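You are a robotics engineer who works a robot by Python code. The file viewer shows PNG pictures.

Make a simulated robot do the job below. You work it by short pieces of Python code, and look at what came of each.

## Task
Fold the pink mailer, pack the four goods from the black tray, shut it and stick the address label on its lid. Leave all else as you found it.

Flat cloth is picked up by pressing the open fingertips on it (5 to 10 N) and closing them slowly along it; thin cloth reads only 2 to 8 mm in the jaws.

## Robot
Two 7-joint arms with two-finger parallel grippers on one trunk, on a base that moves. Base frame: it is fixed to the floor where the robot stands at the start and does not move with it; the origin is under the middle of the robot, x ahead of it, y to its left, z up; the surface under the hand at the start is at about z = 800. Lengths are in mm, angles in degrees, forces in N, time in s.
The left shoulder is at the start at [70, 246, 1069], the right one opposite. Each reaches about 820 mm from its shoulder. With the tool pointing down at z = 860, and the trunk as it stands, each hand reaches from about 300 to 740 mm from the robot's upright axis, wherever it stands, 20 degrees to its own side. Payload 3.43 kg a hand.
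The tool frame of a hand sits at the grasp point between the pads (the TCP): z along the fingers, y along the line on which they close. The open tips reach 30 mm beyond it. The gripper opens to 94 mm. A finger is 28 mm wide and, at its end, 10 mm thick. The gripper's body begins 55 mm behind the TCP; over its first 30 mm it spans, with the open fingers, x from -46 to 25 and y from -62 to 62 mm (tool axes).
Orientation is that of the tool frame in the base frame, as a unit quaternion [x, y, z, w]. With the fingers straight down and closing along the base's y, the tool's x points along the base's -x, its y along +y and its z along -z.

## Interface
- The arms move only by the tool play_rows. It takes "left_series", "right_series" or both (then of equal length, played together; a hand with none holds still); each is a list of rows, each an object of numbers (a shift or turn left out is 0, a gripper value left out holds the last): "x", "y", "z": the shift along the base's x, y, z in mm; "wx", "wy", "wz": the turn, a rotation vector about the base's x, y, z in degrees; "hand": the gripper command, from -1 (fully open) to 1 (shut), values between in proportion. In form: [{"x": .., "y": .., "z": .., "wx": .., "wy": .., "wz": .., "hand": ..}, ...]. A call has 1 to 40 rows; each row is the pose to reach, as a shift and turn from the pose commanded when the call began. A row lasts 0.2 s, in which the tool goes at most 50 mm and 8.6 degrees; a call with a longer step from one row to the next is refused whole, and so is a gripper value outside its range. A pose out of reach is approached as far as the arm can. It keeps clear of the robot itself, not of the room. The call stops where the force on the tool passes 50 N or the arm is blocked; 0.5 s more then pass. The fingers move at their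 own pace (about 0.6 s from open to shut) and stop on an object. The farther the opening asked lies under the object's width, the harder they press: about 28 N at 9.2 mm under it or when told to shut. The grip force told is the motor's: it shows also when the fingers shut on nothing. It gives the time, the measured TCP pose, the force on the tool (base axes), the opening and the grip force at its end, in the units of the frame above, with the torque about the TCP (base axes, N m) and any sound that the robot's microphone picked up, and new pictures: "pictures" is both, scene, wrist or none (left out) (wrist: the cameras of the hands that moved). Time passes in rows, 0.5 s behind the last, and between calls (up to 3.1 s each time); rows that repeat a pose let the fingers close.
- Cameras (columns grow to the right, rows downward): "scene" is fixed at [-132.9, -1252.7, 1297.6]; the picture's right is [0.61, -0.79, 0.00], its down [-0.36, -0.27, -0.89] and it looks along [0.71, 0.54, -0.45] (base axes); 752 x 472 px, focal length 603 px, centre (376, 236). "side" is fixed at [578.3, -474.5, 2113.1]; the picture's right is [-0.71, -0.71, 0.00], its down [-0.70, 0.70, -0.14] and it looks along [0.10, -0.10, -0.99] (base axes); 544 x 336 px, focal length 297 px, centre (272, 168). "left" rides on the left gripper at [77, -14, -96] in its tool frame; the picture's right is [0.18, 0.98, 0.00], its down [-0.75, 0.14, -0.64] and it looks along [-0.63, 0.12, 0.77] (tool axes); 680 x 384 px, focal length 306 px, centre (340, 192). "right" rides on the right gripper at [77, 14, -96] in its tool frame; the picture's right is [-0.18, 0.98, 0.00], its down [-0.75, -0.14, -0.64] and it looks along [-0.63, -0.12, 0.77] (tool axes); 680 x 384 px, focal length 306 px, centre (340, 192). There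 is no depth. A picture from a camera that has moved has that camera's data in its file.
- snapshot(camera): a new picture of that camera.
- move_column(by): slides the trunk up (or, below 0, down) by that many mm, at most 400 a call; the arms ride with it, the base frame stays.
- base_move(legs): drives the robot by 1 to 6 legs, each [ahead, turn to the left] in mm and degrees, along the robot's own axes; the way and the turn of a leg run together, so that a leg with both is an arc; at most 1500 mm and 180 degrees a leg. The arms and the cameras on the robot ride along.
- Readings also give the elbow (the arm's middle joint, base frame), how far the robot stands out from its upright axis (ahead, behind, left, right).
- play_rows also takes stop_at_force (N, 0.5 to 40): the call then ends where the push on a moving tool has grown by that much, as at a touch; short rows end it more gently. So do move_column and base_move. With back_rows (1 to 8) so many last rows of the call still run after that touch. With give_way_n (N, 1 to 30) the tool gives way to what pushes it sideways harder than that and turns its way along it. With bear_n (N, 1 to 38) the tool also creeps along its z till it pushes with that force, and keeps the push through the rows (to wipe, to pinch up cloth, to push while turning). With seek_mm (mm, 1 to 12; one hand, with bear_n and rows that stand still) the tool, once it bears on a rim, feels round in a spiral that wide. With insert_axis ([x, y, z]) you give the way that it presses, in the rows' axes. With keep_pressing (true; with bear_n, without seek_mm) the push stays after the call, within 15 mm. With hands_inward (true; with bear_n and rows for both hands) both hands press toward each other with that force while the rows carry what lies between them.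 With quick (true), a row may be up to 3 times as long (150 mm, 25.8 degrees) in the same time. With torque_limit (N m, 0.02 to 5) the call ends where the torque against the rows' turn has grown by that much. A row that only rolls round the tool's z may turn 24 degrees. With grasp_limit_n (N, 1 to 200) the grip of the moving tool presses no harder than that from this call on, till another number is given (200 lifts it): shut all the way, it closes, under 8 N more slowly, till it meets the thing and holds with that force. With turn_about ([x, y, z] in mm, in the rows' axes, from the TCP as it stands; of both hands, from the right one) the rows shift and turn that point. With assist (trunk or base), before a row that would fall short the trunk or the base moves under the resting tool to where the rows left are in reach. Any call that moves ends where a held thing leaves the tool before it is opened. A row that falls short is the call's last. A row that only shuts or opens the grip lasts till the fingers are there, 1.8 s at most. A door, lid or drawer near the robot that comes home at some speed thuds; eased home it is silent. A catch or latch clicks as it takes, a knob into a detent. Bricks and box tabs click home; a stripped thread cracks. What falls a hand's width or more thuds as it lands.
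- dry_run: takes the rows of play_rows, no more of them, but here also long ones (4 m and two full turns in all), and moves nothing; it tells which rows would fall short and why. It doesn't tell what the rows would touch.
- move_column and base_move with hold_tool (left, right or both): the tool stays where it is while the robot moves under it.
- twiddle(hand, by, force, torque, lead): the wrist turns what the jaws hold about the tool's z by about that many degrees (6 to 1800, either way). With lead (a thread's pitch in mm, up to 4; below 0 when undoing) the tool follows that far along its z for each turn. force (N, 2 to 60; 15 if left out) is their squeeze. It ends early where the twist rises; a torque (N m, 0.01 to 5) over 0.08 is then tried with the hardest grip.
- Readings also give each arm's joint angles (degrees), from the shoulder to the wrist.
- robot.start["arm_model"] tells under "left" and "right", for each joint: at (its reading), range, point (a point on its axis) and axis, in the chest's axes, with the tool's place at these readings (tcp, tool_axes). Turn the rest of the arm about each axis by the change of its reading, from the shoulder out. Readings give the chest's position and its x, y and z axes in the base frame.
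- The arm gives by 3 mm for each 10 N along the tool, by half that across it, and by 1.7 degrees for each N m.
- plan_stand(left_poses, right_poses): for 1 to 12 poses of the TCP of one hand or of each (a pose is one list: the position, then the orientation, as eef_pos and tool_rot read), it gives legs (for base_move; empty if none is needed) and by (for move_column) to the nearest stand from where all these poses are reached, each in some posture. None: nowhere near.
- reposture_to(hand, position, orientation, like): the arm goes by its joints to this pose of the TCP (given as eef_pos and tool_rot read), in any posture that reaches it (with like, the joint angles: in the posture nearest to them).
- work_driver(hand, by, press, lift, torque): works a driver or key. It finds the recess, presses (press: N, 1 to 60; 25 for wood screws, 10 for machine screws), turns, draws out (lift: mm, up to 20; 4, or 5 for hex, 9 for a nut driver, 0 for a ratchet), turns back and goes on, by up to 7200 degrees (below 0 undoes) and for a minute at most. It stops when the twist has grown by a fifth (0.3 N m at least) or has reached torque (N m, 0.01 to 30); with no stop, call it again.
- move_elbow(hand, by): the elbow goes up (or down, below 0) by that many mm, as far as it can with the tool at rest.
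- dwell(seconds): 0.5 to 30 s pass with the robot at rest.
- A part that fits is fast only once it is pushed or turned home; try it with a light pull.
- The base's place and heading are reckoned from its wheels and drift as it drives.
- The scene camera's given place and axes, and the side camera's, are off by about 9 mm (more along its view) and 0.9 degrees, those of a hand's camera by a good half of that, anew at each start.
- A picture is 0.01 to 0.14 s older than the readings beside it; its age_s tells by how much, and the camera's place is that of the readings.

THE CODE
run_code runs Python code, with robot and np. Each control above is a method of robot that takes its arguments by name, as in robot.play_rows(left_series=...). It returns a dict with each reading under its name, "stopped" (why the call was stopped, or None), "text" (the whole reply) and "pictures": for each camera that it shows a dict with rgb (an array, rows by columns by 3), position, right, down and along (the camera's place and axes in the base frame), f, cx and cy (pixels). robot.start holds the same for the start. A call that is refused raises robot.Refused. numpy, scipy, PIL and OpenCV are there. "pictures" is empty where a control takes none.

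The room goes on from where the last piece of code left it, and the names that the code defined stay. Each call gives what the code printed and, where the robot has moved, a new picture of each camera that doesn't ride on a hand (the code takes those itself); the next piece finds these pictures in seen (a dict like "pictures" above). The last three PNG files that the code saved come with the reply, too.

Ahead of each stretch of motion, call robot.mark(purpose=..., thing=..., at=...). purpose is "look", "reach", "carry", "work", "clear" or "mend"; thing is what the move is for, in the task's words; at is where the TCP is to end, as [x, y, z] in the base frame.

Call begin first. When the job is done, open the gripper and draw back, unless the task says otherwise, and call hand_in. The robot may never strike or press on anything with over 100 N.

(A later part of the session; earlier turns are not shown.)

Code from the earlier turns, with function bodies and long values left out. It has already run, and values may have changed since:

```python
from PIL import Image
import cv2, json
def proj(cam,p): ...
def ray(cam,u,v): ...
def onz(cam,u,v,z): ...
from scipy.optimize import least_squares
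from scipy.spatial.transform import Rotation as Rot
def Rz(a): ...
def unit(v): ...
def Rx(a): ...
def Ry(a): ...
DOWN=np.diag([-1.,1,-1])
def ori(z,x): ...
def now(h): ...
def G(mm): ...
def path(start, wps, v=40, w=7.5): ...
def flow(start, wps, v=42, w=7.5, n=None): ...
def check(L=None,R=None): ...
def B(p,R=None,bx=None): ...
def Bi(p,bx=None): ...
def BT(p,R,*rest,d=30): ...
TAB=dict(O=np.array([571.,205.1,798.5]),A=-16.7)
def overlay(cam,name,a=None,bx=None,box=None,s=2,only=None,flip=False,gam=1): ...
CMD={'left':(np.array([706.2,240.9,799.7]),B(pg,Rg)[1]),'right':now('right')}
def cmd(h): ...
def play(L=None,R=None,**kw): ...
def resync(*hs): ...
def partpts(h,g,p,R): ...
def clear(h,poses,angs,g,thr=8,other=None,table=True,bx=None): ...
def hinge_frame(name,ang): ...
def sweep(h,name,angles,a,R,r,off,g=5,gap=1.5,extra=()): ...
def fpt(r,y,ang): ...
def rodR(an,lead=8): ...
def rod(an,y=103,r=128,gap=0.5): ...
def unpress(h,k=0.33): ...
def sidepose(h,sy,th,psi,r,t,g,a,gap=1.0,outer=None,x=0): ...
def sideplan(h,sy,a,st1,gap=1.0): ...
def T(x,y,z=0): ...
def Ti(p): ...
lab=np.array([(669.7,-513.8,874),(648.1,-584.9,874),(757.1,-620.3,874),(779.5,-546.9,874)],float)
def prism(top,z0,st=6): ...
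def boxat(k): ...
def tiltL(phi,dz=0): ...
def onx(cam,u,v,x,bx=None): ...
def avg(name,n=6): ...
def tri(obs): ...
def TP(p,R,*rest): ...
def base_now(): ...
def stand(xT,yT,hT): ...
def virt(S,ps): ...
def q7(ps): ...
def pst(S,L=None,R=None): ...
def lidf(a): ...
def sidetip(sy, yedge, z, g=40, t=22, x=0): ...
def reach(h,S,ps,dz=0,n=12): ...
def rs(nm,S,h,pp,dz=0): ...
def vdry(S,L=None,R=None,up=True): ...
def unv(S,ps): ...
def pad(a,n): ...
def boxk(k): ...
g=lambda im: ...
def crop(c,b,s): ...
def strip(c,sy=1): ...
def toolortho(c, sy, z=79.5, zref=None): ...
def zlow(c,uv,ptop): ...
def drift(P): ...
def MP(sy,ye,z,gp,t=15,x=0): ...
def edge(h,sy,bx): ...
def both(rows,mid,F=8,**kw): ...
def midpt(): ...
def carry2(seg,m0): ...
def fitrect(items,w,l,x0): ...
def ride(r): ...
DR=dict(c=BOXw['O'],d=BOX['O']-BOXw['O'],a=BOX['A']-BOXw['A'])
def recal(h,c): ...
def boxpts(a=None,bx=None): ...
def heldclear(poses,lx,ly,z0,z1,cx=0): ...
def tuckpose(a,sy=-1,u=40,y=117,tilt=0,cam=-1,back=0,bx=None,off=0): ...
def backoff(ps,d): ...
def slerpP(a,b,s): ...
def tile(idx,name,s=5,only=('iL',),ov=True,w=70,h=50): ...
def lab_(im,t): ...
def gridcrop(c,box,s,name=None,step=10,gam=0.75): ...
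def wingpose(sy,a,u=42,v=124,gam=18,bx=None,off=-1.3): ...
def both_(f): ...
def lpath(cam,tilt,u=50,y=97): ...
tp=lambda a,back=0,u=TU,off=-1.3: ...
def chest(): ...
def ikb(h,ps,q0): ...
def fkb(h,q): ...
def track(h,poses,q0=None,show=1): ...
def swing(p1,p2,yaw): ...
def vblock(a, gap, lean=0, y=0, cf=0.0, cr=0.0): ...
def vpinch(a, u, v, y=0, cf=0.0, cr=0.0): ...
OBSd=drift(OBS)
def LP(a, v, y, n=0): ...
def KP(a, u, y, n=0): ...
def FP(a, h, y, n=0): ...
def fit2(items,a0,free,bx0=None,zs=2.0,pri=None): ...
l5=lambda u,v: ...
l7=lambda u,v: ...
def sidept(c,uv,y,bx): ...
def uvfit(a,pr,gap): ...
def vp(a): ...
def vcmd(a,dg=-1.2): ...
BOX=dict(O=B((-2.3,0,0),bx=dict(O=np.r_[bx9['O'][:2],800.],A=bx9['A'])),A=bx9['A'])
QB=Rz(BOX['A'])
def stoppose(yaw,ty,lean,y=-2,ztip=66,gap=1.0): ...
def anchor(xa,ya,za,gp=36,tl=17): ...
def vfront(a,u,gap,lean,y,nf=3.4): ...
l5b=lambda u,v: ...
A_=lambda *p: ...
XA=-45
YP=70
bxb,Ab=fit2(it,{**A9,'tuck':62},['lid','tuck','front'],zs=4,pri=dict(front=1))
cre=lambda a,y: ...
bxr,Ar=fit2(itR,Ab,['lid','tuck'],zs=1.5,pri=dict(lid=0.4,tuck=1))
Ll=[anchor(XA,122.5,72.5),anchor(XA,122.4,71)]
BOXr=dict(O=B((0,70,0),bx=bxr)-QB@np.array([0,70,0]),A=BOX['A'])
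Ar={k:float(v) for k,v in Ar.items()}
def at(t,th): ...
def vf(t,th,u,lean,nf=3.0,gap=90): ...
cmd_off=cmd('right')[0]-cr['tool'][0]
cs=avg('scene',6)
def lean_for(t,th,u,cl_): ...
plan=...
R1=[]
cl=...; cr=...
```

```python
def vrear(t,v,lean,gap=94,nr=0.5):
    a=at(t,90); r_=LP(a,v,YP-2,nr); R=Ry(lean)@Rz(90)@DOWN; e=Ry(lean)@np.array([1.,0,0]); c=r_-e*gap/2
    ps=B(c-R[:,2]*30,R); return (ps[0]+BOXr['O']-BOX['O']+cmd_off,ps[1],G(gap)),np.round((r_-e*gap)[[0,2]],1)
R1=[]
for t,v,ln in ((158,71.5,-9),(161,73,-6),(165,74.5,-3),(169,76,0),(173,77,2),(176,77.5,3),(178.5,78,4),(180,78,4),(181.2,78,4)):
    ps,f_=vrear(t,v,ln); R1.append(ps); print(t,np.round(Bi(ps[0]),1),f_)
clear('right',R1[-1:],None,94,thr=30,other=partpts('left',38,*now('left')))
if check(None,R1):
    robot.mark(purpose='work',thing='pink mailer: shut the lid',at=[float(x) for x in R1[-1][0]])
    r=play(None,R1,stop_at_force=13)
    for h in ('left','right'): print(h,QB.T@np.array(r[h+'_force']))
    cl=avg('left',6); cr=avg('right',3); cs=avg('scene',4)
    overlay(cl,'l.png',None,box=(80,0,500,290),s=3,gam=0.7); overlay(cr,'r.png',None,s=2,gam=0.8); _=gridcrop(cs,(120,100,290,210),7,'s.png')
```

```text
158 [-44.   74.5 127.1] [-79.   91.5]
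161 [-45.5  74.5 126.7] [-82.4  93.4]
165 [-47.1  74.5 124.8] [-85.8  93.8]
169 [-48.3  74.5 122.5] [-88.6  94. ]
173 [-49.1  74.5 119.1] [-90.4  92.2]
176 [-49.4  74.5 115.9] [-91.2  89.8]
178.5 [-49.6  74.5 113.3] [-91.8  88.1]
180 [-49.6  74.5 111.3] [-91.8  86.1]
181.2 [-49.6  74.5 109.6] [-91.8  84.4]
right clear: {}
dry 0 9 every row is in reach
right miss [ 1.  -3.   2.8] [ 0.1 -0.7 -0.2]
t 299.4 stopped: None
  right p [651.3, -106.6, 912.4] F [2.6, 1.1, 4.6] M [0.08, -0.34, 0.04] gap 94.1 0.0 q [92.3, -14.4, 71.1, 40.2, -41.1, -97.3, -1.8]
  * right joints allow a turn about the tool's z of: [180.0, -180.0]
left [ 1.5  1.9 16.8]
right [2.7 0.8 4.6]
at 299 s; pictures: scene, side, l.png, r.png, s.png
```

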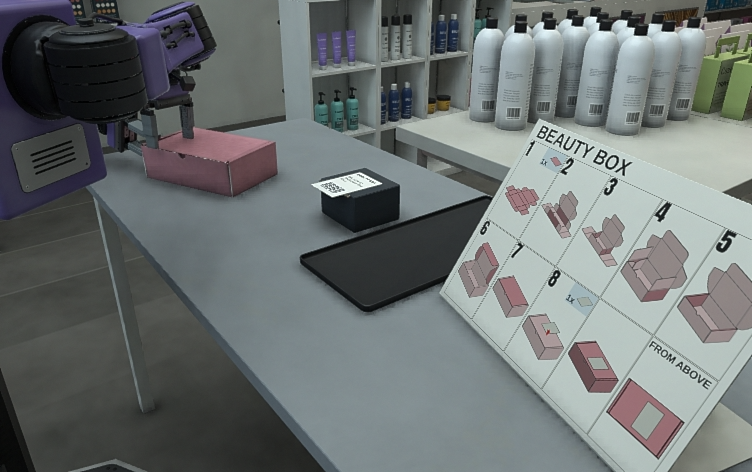

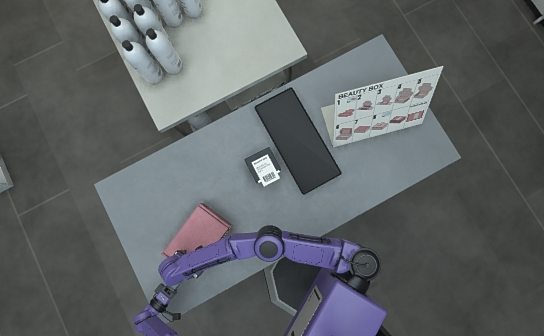

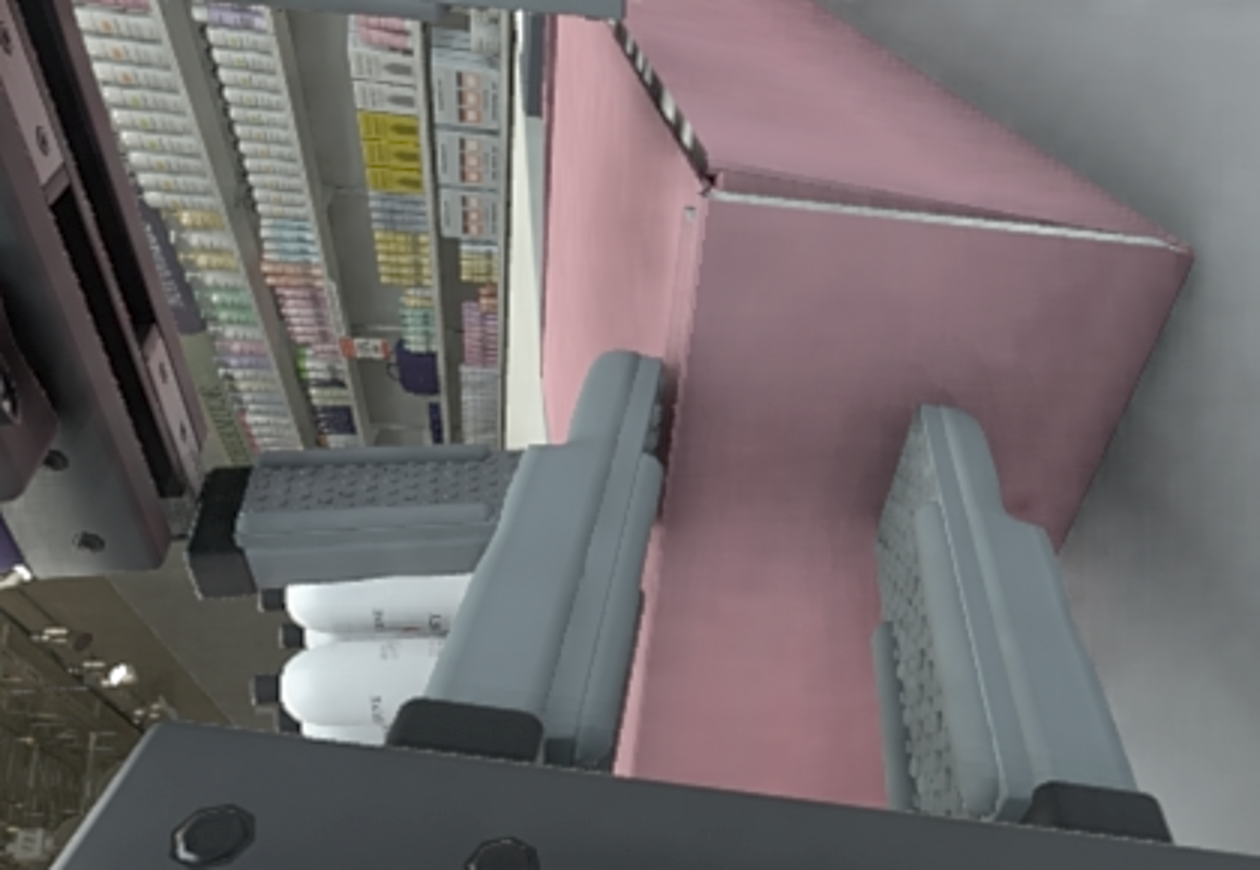

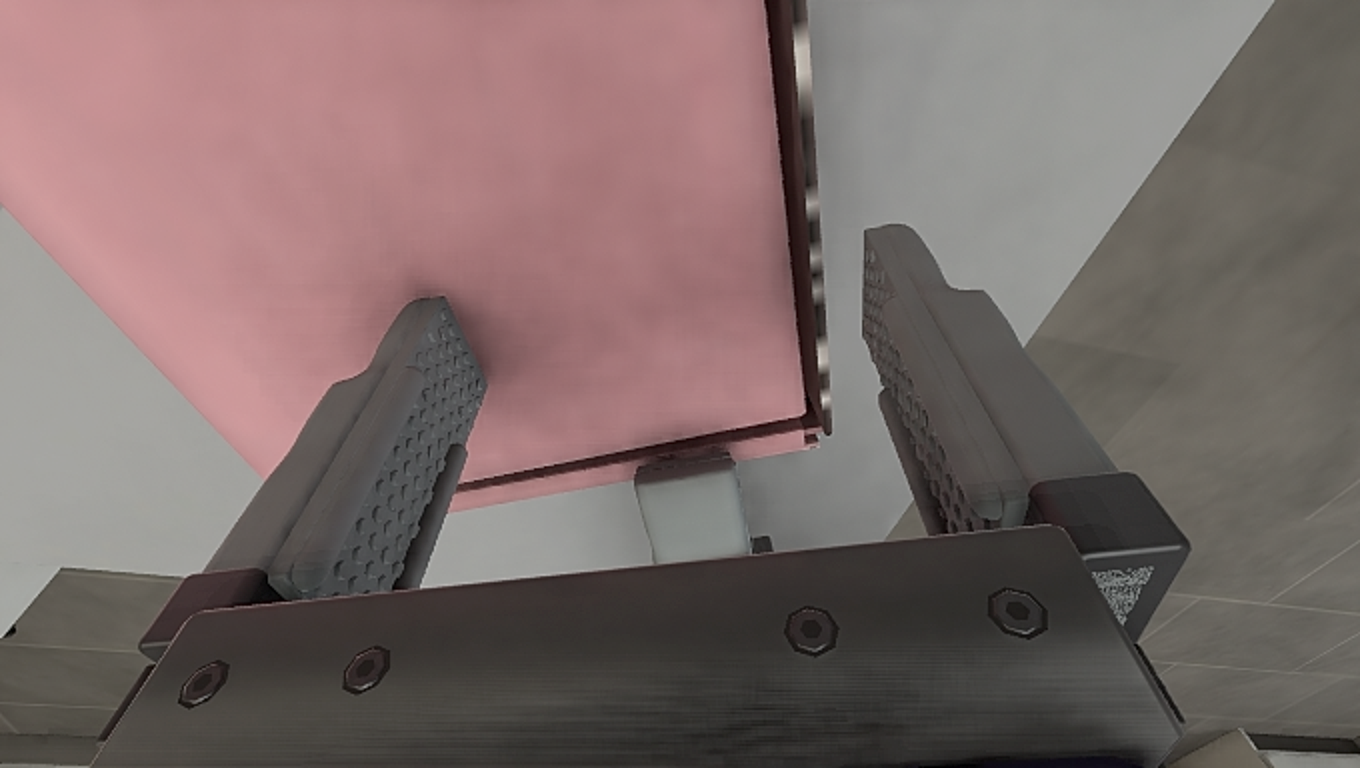

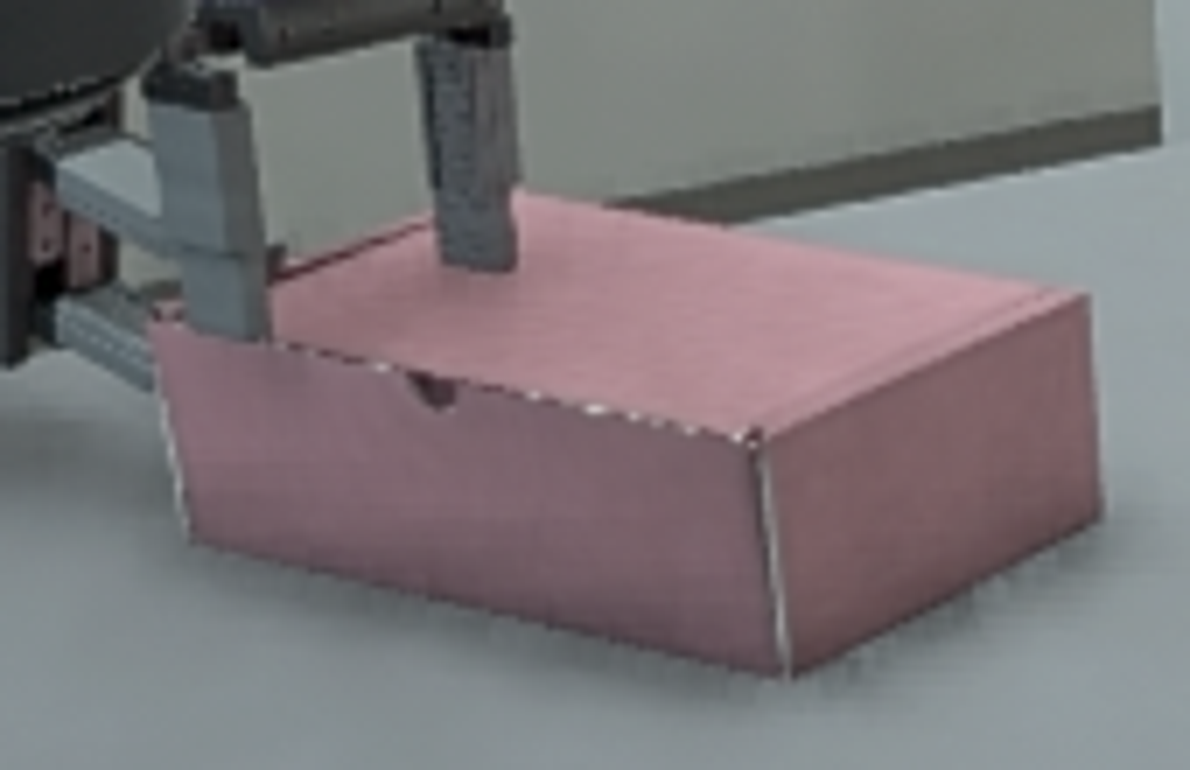

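```python
p,R=cmd('right')
r=play(None,[(p-[0,0,d],R,G(94)) for d in (1.5,3,4.5,6)],stop_at_force=11)
print(QB.T@np.array(r['right_force']),Bi(now('right')[0]))
cl=avg('left',6); cs=avg('scene',4)
overlay(cl,'l.png',None,box=(200,0,400,160),s=6,gam=0.7); _=gridcrop(cs,(120,100,290,210),7,'s.png')
```

```text
right miss [ 2.6 -2.1  7.3] [ 0.2 -1.6 -0.3]
t 301.2 stopped: stopped in row 4 (right hand): the force on the tool changed by as much as was asked; the commanded pose now lies on the row's line, as far along as the tool got
  right p [652.9, -105.7, 910.9] F [0.4, 0.1, 2.1] M [0.04, -0.14, 0.05] gap 94.1 0.1 q [92.9, -13.8, 70.5, 41.9, -41.6, -95.9, -1.4]
  * right joints allow a turn about the tool's z of: [180.0, -180.0]
  * stopped in row 4 (right hand): the force on the tool changed by as much as was asked; the commanded pose now lies on the row's line, as far along as the tool got
[0.4 0.1 2.1] [-47.3  72.1 110.9]
at 301 s; pictures: scene, side, l.png, s.png
```

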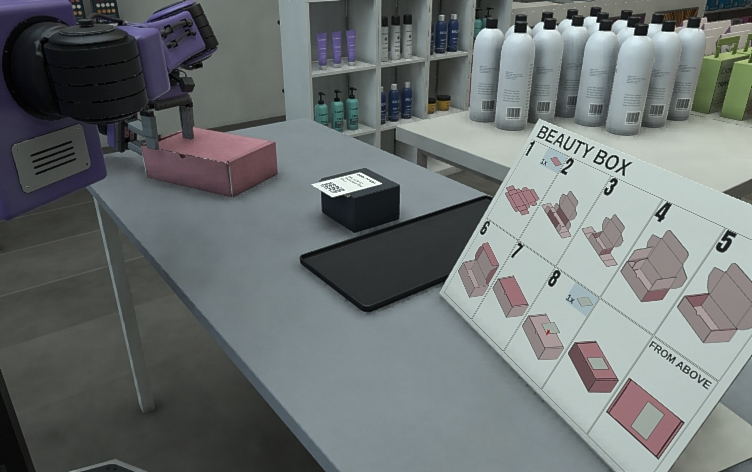

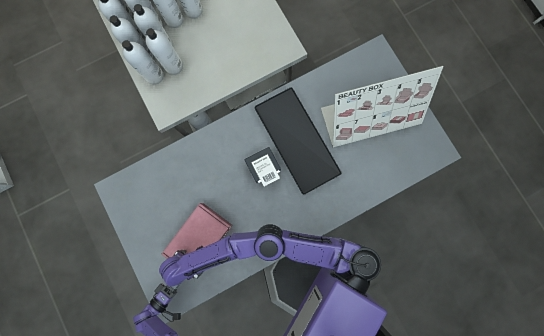

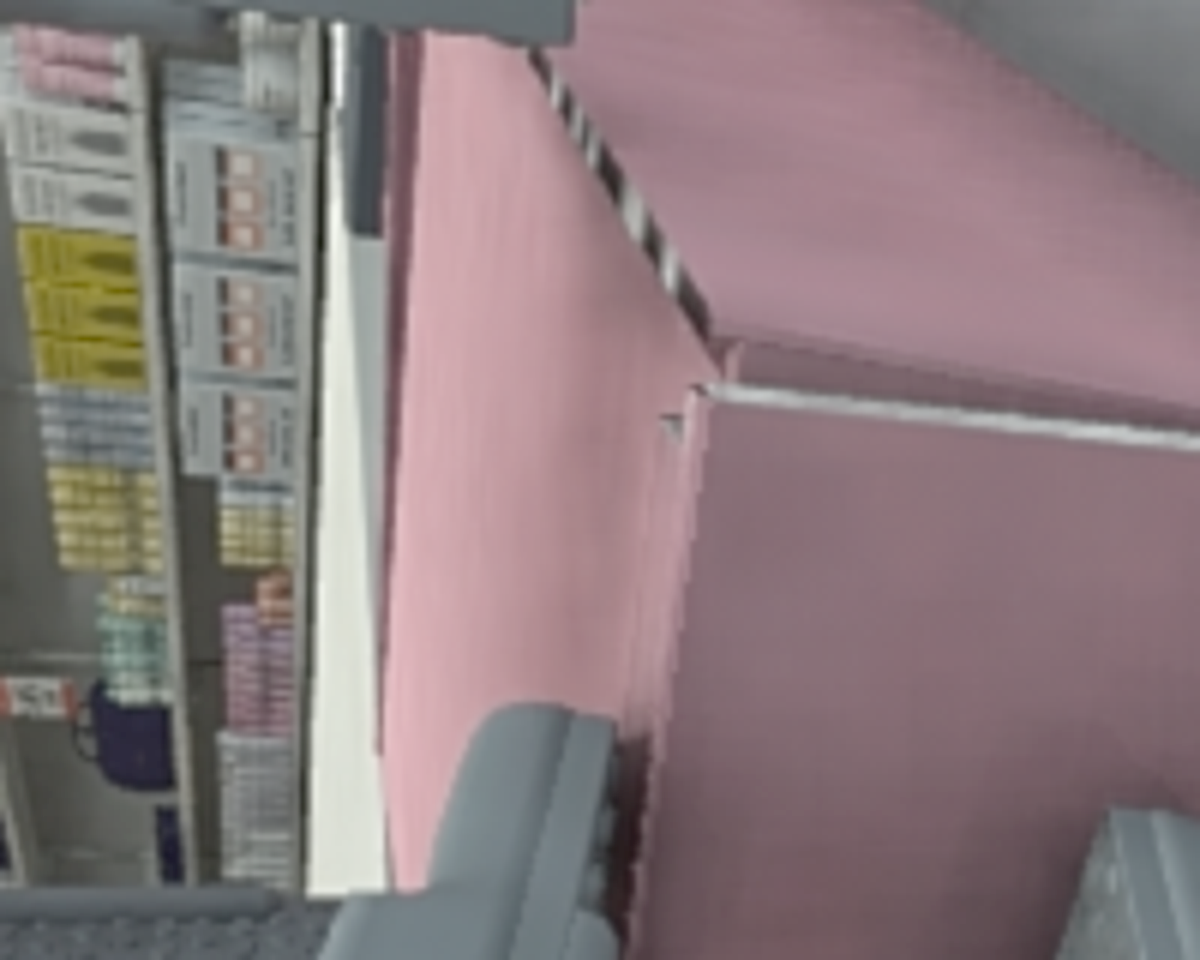

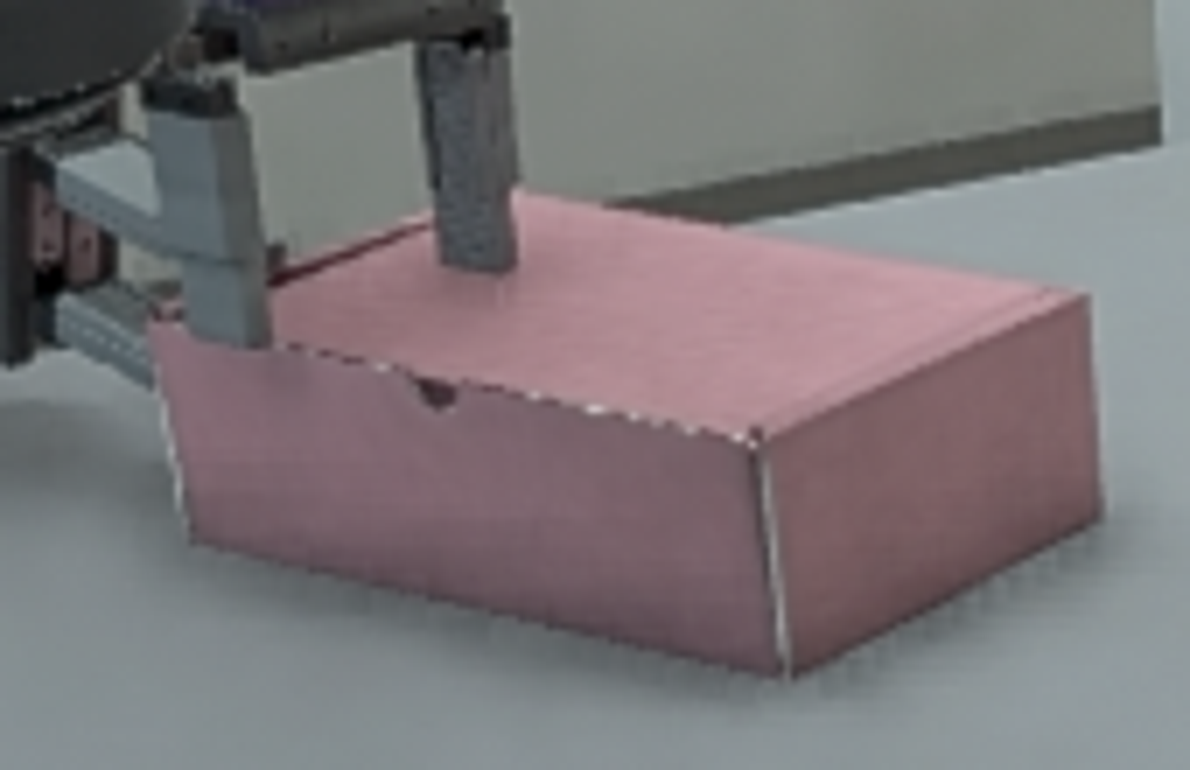

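```python
print(lab, DR)
labd=drift(lab); print(np.round(labd,1))
LAB=dict(O=np.array(drift(T(301,-698,74))),A=TAB['A']+DR['a']); print(LAB)
def LB(p,R=None):
    Q=Rz(LAB['A']); return LAB['O']+Q@np.array(p,float) if R is None else (LAB['O']+Q@np.array(p,float),Q@R)
def RH(pitch): return ori(np.array([np.cos(np.radians(pitch)),0,-np.sin(np.radians(pitch))]),np.array([0,-1.,0]))
BOX=dict(O=B((-5.5,0,0)),A=BOX['A']); QB=Rz(BOX['A'])
AC={**Ar,'lid':90.0+90-Ar['back'],'tuck':89}
resync('right'); pr=cmd('right')
preL=LB((-75,0,42),RH(22))
R1=flow(pr,[(pr[0]+QB@np.array([-6,-8,32]),pr[1],G(80)),(B((-75,-120,170)),slerpP(pr,preL,0.45)[1],G(50)),preL+(G(30),)],v=42)
print(len(R1)); check(None,R1+path(preL,[LB((-40,0,2),RH(3)),LB((-10,0,0),RH(2))]))
_=track('right',R1+[LB((-40,0,2),RH(3)),LB((-10,0,0),RH(2))],show=4)
clear('right',R1[2:],AC,70,thr=25,other=OBSd)
clear('right',[LB((-10,0,0),RH(2))],None,20,thr=30,other=OBSd)
# pressing poses of the left
for ty,ln in ((0,0),(15,12),(10,15),(0,15)):
    ps=BT((42,0,82),Ry(-ln)@Rx(-ty)@DOWN); print(ty,ln,reach('left',base_now(),ps,dz=chest()[0][2]-1069))
```

```text
[[ 669.7 -513.8  874. ]
 [ 648.1 -584.9  874. ]
 [ 757.1 -620.3  874. ]
 [ 779.5 -546.9  874. ]] {'c': array([ 674.9, -175.8,  800. ]), 'd': array([-9.2, -3.4,  0. ]), 'a': np.float64(-0.4452568452160115)}
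[[ 657.8 -517.1  874. ]
 [ 635.7 -588.1  874. ]
 [ 744.4 -624.3  874. ]
 [ 767.4 -551.1  874. ]]
{'O': array([ 646.6, -553.2,  874. ]), 'A': np.float64(-17.14525684521601)}
14
dry 0 18 right hand would fall short: row 12, 13, 14, 15 (row 12: joint 4 at its end (1 is at the shoulder); short by 12.0 mm and 2.0 degrees; another posture of the arm reaches the last pose; with assist the robot looks for a place from which the rows are in reach)
1 [ 96 -11  72  48 -40 -97   2] 0.0 0.0
5 [115  13  62  95 -62 -83  25] 0.0 0.0
9 [130  28  42 131 -93 -85  59] 0.0 0.0
13 [ 130   11   16  143 -110 -104  112] 17.7 2.8
16 [ 106   -2    1  125  -99 -131  148] 0.0 0.0
right clear: {}
right clear: {('tip+', 'other'): (10.3, 0), ('rear+', 'other'): (12.8, 0), ('tip-', 'other'): (8.9, 0), ('rear-', 'other'): (12.4, 0), 'table': (18.0, 0)}
0 0 wr 604 err  0.0 marg  22 q[79, 0, 104, 41, -72, -111, 70]
15 12 wr 549 err  0.0 marg  42 q[86, 19, 85, 68, -67, -75, 62]
10 15 wr 541 err  0.0 marg  41 q[88, 18, 82, 71, -72, -76, 68]
0 15 wr 551 err  0.1 marg  34 q[96, 11, 71, 68, -68, -78, 75]
at 301 s; pictures: scene, side
```

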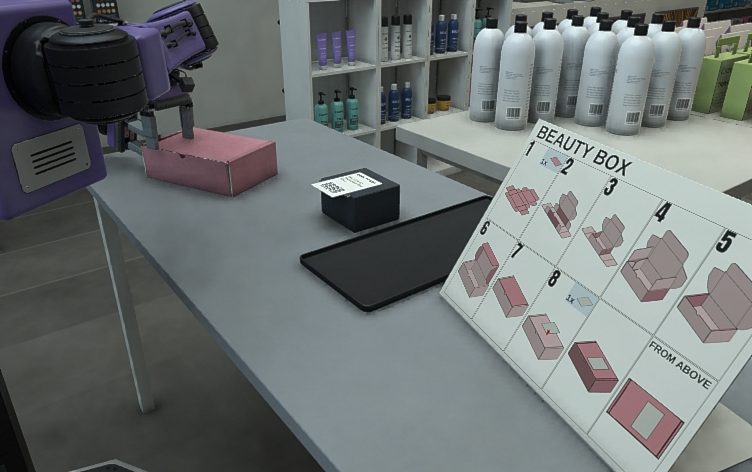

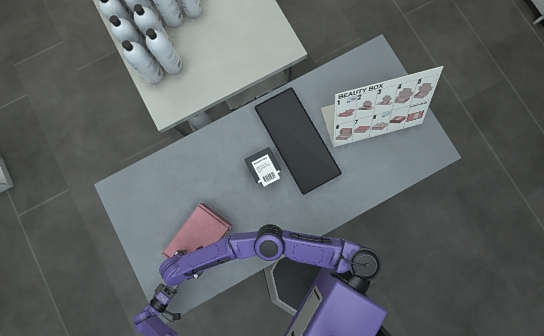

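```python
preL=LB((-50,0,17),RH(9))
R1=flow(pr,[(pr[0]+QB@np.array([-4,-8,32]),pr[1],G(80)),(B((-45,-115,160)),slerpP(pr,preL,0.42)[1],G(50)),(LB((-46,80,45)),slerpP(pr,preL,0.8)[1],G(30)),preL+(G(30),)],v=40)
# left: lift off the wall, shut the fingers, wait left of and above the lid
pl=cmd('left'); RLp=Ry(-8)@Rx(-8)@DOWN
wait=BT((35,55,150),RLp)
up=(pl[0]+QB@np.array([0,4,16]),pl[1],G(36))
L1=[(pl[0]+QB@np.array([0,0.5,6]),pl[1],G(36)),up]+flow(up,[(B((-25,165,125)),slerpP(pl,wait,0.25)[1],1.0),(B((5,130,175)),slerpP(pl,wait,0.7)[1],1.0),wait+(1.0,)],v=40)
print(len(R1),len(L1)); check(L1,R1)
check(None,R1+path(preL,[LB((-36,0,2),RH(3)),LB((-10,0,0),RH(2))]))
_=track('right',R1,show=4); _=track('left',L1,show=3)
clear('right',R1[2:],AC,70,thr=25,other=OBSd)
n=max(len(R1),len(L1)); RR=pad(R1,n); LL=pad(L1,n)
clear('left',LL[2:],AC,30,thr=14,other=[partpts('right',80,p[0],p[1]) for p in RR[2:]])
for k in range(1,8): clear('left',[LL[k]],None,30,thr=50,other=partpts('right',80,RR[k-1][0],RR[k-1][1]),table=False)
```

```text
16 14
dry 14 16 left hand would fall short: row 14, 15, 16 (row 14: the arm would meet the robot's body; short by 18.0 mm and 4.0 degrees; the last pose is in reach with the trunk moved by -150.0 mm; with assist the robot looks for a place from which the rows are in reach)
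dry 0 18 every row is in reach
1 [ 96 -11  72  47 -40 -98   1] 0.0 0.0
5 [111   8  62  86 -61 -83  20] 0.0 0.0
9 [125  23  45 120 -94 -82  52] 0.0 0.0
13 [ 123   22   22  138 -115 -111  101] 0.0 0.0
16 [ 110   21   12  136 -105 -145  138] 0.0 0.0
1 [  95    2  -19   57 -138  120   84] 0.0 0.0
4 [ 105   -2  -24   65 -136  115   87] 0.0 0.0
7 [ 115  -13  -31   73 -132  104   97] 0.0 0.0
10 [ 126  -17  -21   76 -140   80  119] 0.0 0.0
13 [ 130  -19   -6   71 -162   64  148] 0.0 0.0
14 [ 129  -22   -6   69 -163   63  153] 3.4 1.8
right clear: {}
left clear: {}
left clear: {('tip-', 'other'): (49.2, 0)}
left clear: {}
left clear: {}
left clear: {}
left clear: {}
left clear: {}
left clear: {}
at 301 s; pictures: scene, side
```

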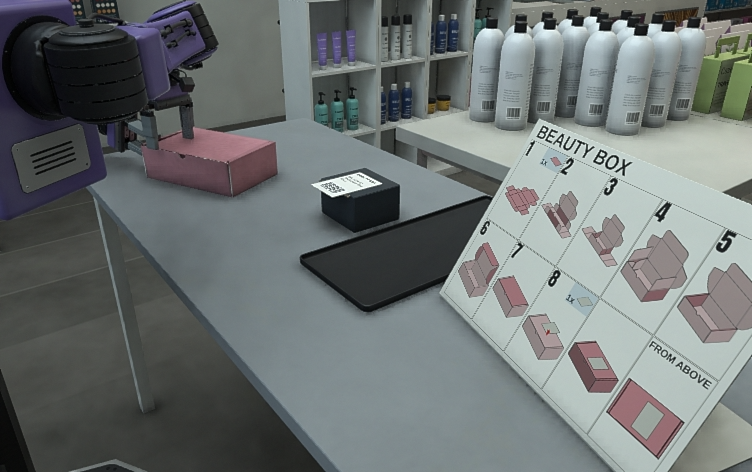

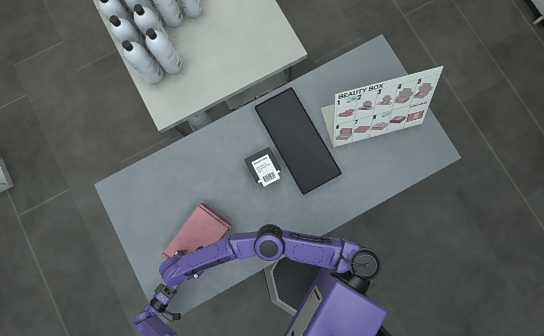

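```python
def pin(x,y,z,ty,ln=0,yaw=0,gp=5):
    # shut fingers, lowest point of the tips at (x,y,z)
    R=Rz(yaw)@Ry(-ln)@Rx(-ty)@DOWN
    cs=np.array([[0,sy*(gp/2+9.5),30] for sy in (-1,1)]); c=cs[np.argmin((cs@R.T)[:,2])]
    dz=14*abs(R[2,0])
    return B(np.array([x,y,z+dz])-R@c,R)
for ty,ln,yaw in ((35,0,0),(45,0,0),(40,0,15),(40,0,30),(30,0,30)):
    wait=pin(25,50,140,ty,ln,yaw); tgt=pin(40,0,82,ty,ln,yaw)
    Lx=[up]+flow(up,[(B((-25,160,125)),slerpP(pl,wait,0.4)[1],1.0),wait+(1.0,)],v=40)+path(wait,[tgt],v=30)
    print(ty,ln,yaw); check(Lx,None); qq=track('left',Lx,show=0); print(np.round(qq[-4]),np.round(qq[-1]))
```

```text
35 0 0
dry 11 0 left hand would fall short: row 8, 9, 10, 11 (row 8: the arm would meet the other arm; short by 36.0 mm and 5.0 degrees; the last pose is in reach with the trunk moved by -200.0 mm; with assist the robot looks for a place from which the rows are in reach)
[ 119.  -17.  -15.   62. -144.   86.  129.] [ 108.  -20.  -15.   51. -141.   81.  135.]
45 0 0
dry 11 0 left hand would fall short: row 8 (row 8: the arm would meet the other arm; short by 9.0 mm and 1.0 degrees; another posture of the arm reaches the last pose; with assist the robot looks for a place from which the rows are in reach)
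[ 115.  -18.  -23.   61. -134.   97.  118.] [ 105.  -19.  -21.   50. -130.   89.  125.]
40 0 15
dry 11 0 left hand would fall short: row 8, 9, 10, 11 (row 8: the arm would meet the robot's body; short by 35.0 mm and 4.0 degrees; the last pose is in reach with the trunk moved by -250.0 mm; with assist the robot looks for a place from which the rows are in reach)
[ 125.  -17.  -13.   75. -129.   75.  134.] [ 115.  -19.  -10.   66. -126.   67.  139.]
40 0 30
dry 12 0 left hand would fall short: row 8, 9, 10, 11, 12 (row 8: the arm would meet the robot's body; short by 20.0 mm and 3.0 degrees; the last pose is in reach with the trunk moved by -250.0 mm; with assist the robot looks for a place from which the rows are in reach)
[ 132.  -16.   -6.   85. -121.   58.  145.] [ 122.  -18.   -3.   77. -117.   49.  148.]
30 0 30
dry 13 0 left hand would fall short: row 9, 10, 11, 12, 13 (row 9: the arm would meet the other arm; short by 28.0 mm and 5.0 degrees; the last pose is in reach with the trunk moved by -200.0 mm; with assist the robot looks for a place from which the rows are in reach)
[ 132.  -17.   -4.   80. -138.   55.  162.] [ 122.  -21.   -3.   71. -135.   49.  168.]
at 301 s; pictures: scene, side
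```

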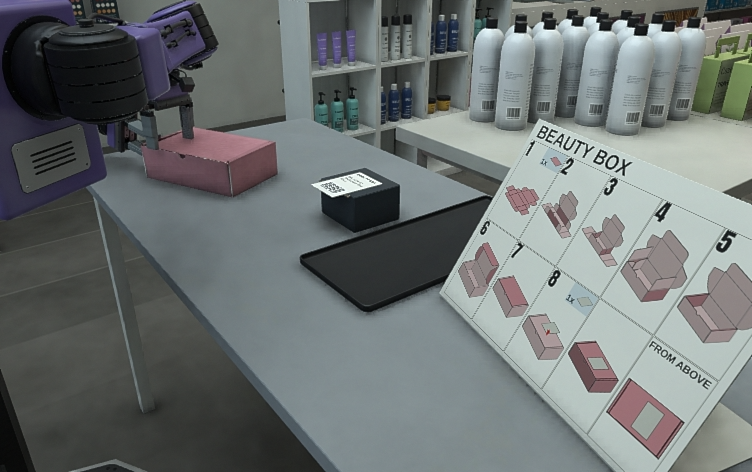

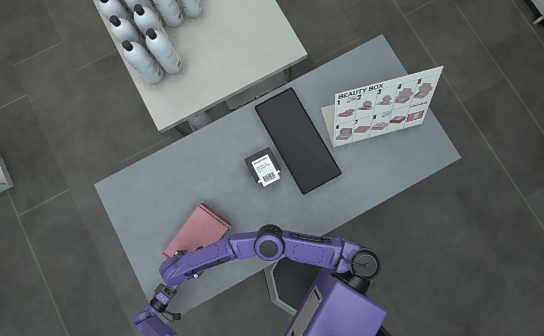

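```python
wait=pin(25,75,135,50)
L1=[(pl[0]+QB@np.array([0,0.5,6]),pl[1],G(36)),up]+flow(up,[(B((-25,158,118)),slerpP(pl,wait,0.4)[1],G(20)),wait+(1.0,)],v=24,w=5)
n=max(len(R1),len(L1)); RR=pad(R1,n); LL=pad(L1,n)
clear('left',LL[2:],AC,30,thr=10,other=[partpts('right',80,p[0],p[1]) for p in RR[1:-1]])
if check(L1,R1):
    robot.mark(purpose='reach',thing='address label',at=[float(x) for x in LB((-10,0,0))])
    r=play(L1,R1)
    cl=avg('left',4); cr=avg('right',6); cs=avg('scene',6)
    overlay(cl,'l.png',AC,s=2,gam=0.8,only=('lid','pL','pR','front')); overlay(cr,'r.png',None,s=2,gam=0.8); _=gridcrop(cs,(120,100,420,250),5,'s.png')
```

```text
left clear: {}
dry 10 16 every row is in reach
left miss [-0.2  1.8  6.5] [-1.4 -0.4 -0.1]
right miss [-1.4  1.1 -0.5] [ 0.5  1.6 -0.2]
t 305.2 stopped: None
  left p [716.9, -78.0, 970.0] F [1.3, -0.3, 1.2] M [-0.02, 0.02, 0.0] gap 0.1 19.1 q [111.1, -14.8, -28.1, 59.1, -131.2, 106.6, 109.0]
  right p [597.4, -537.4, 890.5] F [0.6, -0.1, -0.1] M [0.0, 0.0, -0.04] gap 30.0 0.0 q [109.2, 25.3, 13.7, 137.0, -107.6, -145.0, 133.8]
  * left joints allow a turn about the tool's z of: [300.0, -60.0]
  * right joints allow a turn about the tool's z of: [100.0, -310.0]
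at 305 s; pictures: scene, side, l.png, r.png, s.png
```

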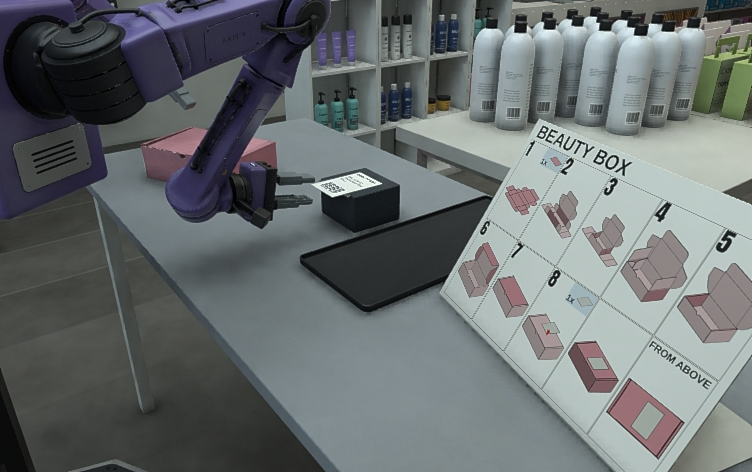

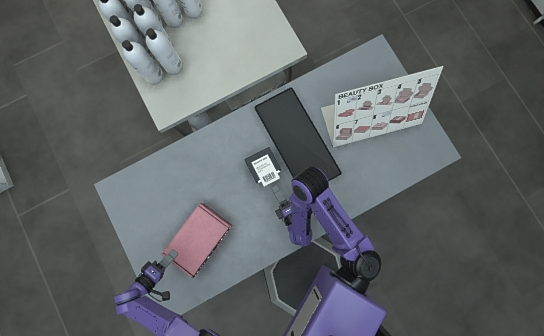

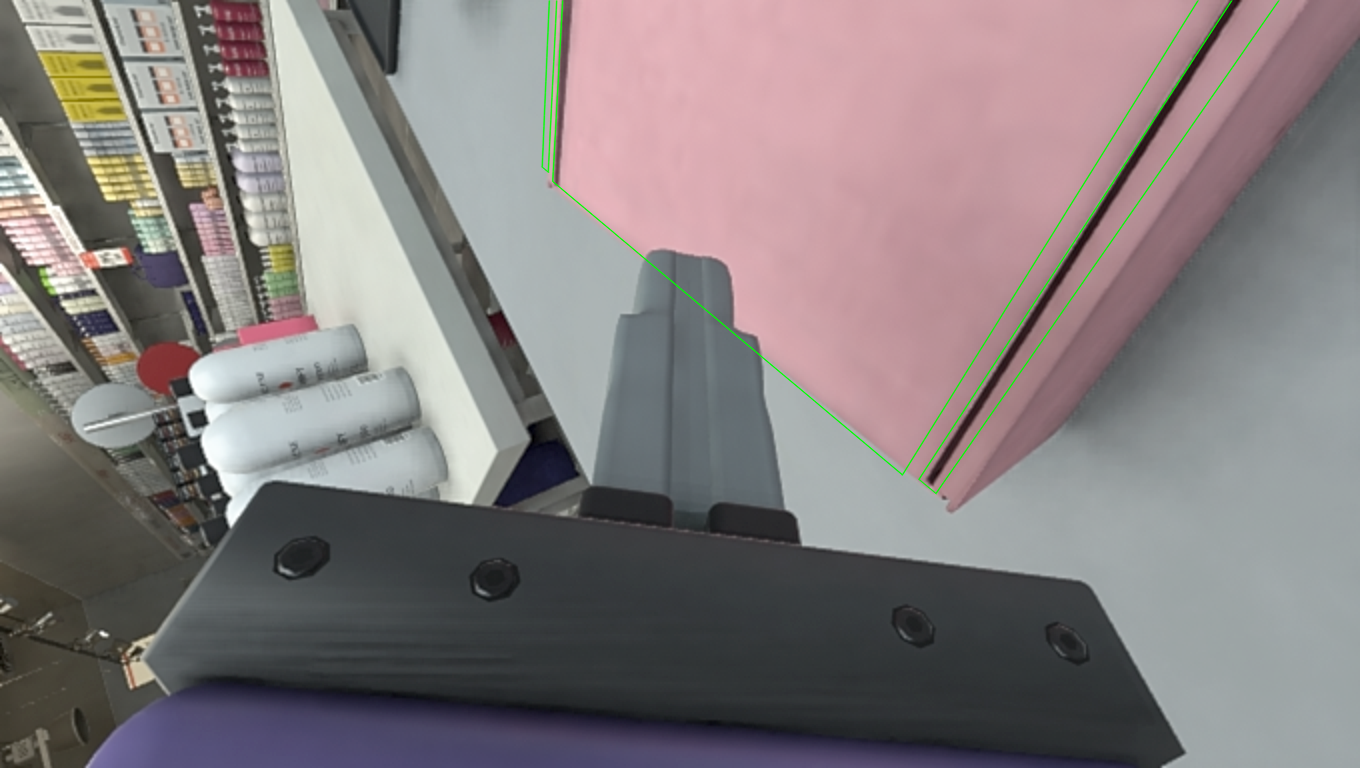

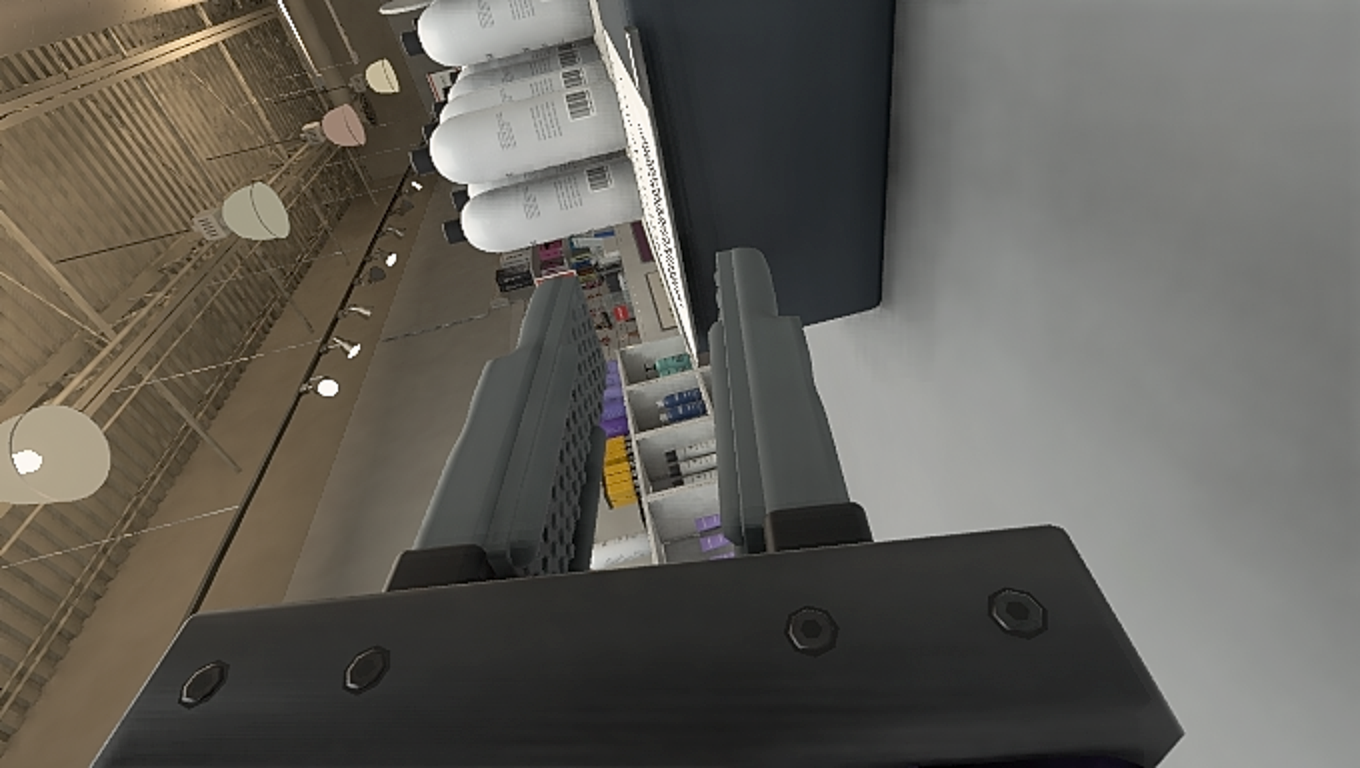

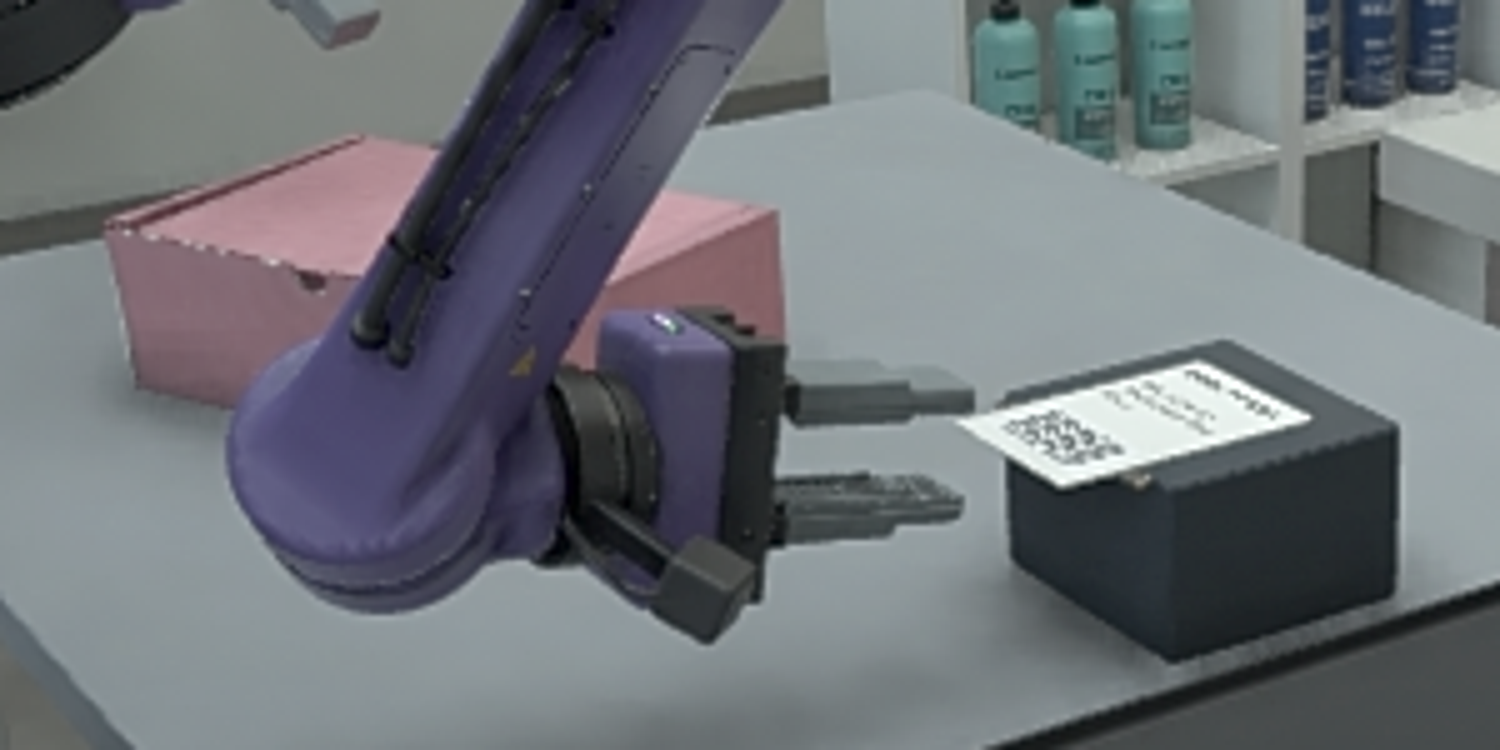

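```python
for h,c in (('left',cl),('right',cr)):
    CMD[h]=((now(h)[0]+c['tool'][0])/2,Rot.from_matrix([now(h)[1],c['tool'][1]]).mean().as_matrix())
cr=avg('right',10); cd=avg('side',8)
im=gridcrop(cr,(280,0,380,200),7,gam=1.0)
for p in [(0,38,0),(0,-38,0),(114,-38,0),(114,38,0),(34,-38,0),(34,38,0)]:
    u,v=proj(cr,LB(p)); cv2.circle(im,(int((u-280)*7),int(v*7)),5,(0,255,0),1); print(p,round(u,1),round(v,1))
Image.fromarray(im).save('r.png')
_=gridcrop(cd,(235,135,315,235),10,'d.png')
print(Rz(-LAB['A'])@(cr['position']-LAB['O']),Rz(-LAB['A'])@(cr['tool'][0]-LAB['O']),Rz(-LAB['A'])@(now('right')[0]-LAB['O']))
```

```text
(0, 38, 0) 352.6 184.2
(0, -38, 0) 328.2 53.1
(114, -38, 0) 304.9 15.3
(114, 38, 0) 325.5 110.5
(34, -38, 0) 318.6 37.5
(34, 38, 0) 342.1 155.7
[-146.1  -75.7   15.2] [-53.1   0.6  16.6] [-51.7   0.6  16.5]
at 305 s; pictures: r.png, d.png
```

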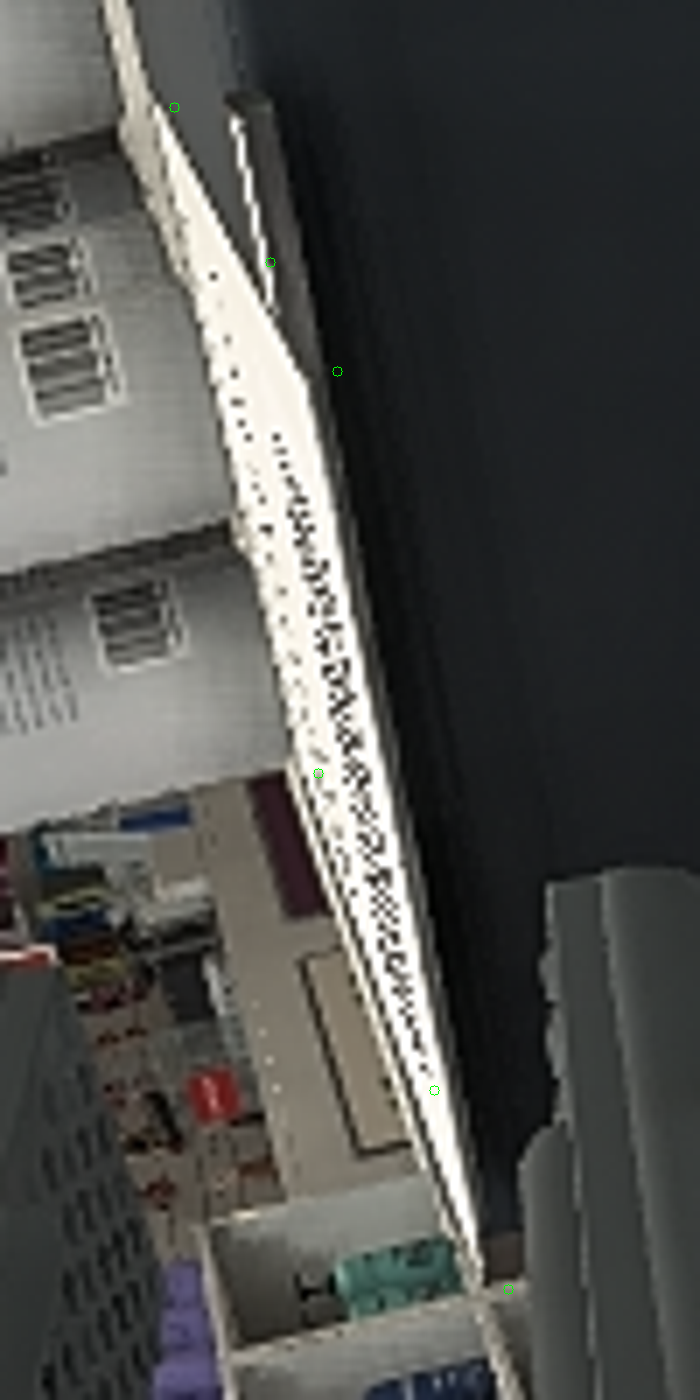

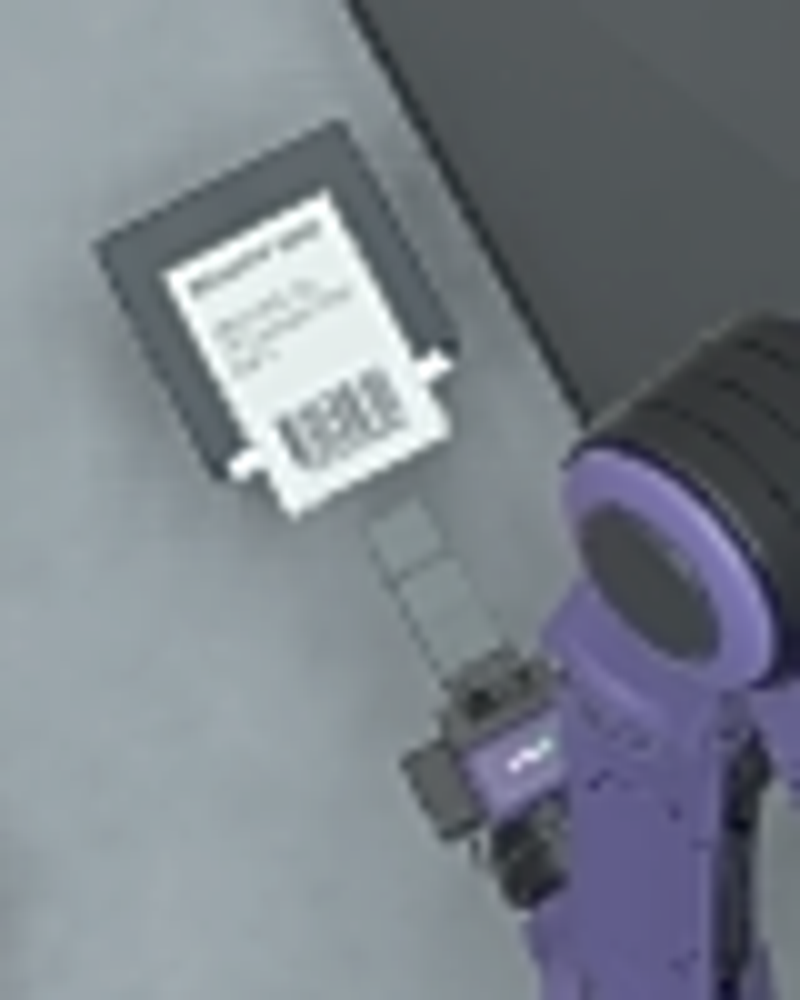

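```python
obs=[((0,-38,0),(323.7,53.8)),((0,38,0),(349.0,184.0)),((114,-38,0),(302.3,15.0)),((114,38,0),(321.6,110.0))]
def f(x): return np.r_[np.concatenate([proj(cr,LB(Rz(x[3])@np.array(p,float)+x[:3]))-uv for p,uv in obs]),x[3]/0.7]
s=least_squares(f,np.zeros(4)); print(np.round(s.x,1),np.round(f(s.x),1))
LAB=dict(O=LB(s.x[:3]),A=LAB['A']+s.x[3]); QL=Rz(LAB['A'])
def Li(p): return QL.T@(np.asarray(p)-LAB['O'])
# peel bar from above (side camera), relative to the label's corners
d10=lambda u,v:(235+u/10,135+v/10)
P_=[onz(cd,*d10(*uv),876) for uv in ((292,521),(452,433),(232,472),(450,360),(162,275),(328,190))]
ex=unit((P_[4]+P_[5]-P_[0]-P_[1])); o=(P_[0]+P_[1])/2; print([round(float((p-o)@ex),1) for p in P_], np.linalg.norm(P_[0]-P_[1]))
for uv in ((280+230/7,100/7),(280+272/7,100/7)):
    o_=Li(cr['position']); d=QL.T@ray(cr,*uv); print([np.round(o_+d*(y-o_[1])/d[1],1) for y in (-50,-53,-56)])
```

```text
[ 1.   0.   2.1 -0.3] [-0.3 -0.  -0.1 -0.  -0.4  0.   1.3  0.  -0.4]
[-1.0, 1.0, 28.8, 28.7, 116.7, 116.8] 76.36274090094199
[array([ 27.4, -50. ,  -1.1]), array([  7.6, -53. ,   0.6]), array([-12.2, -56. ,   2.2])]
[array([ 23.6, -50. ,  -3.6]), array([  4.2, -53. ,  -1.7]), array([-15.1, -56. ,   0.2])]
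at 305 s; pictures: none, as the robot has not moved
```

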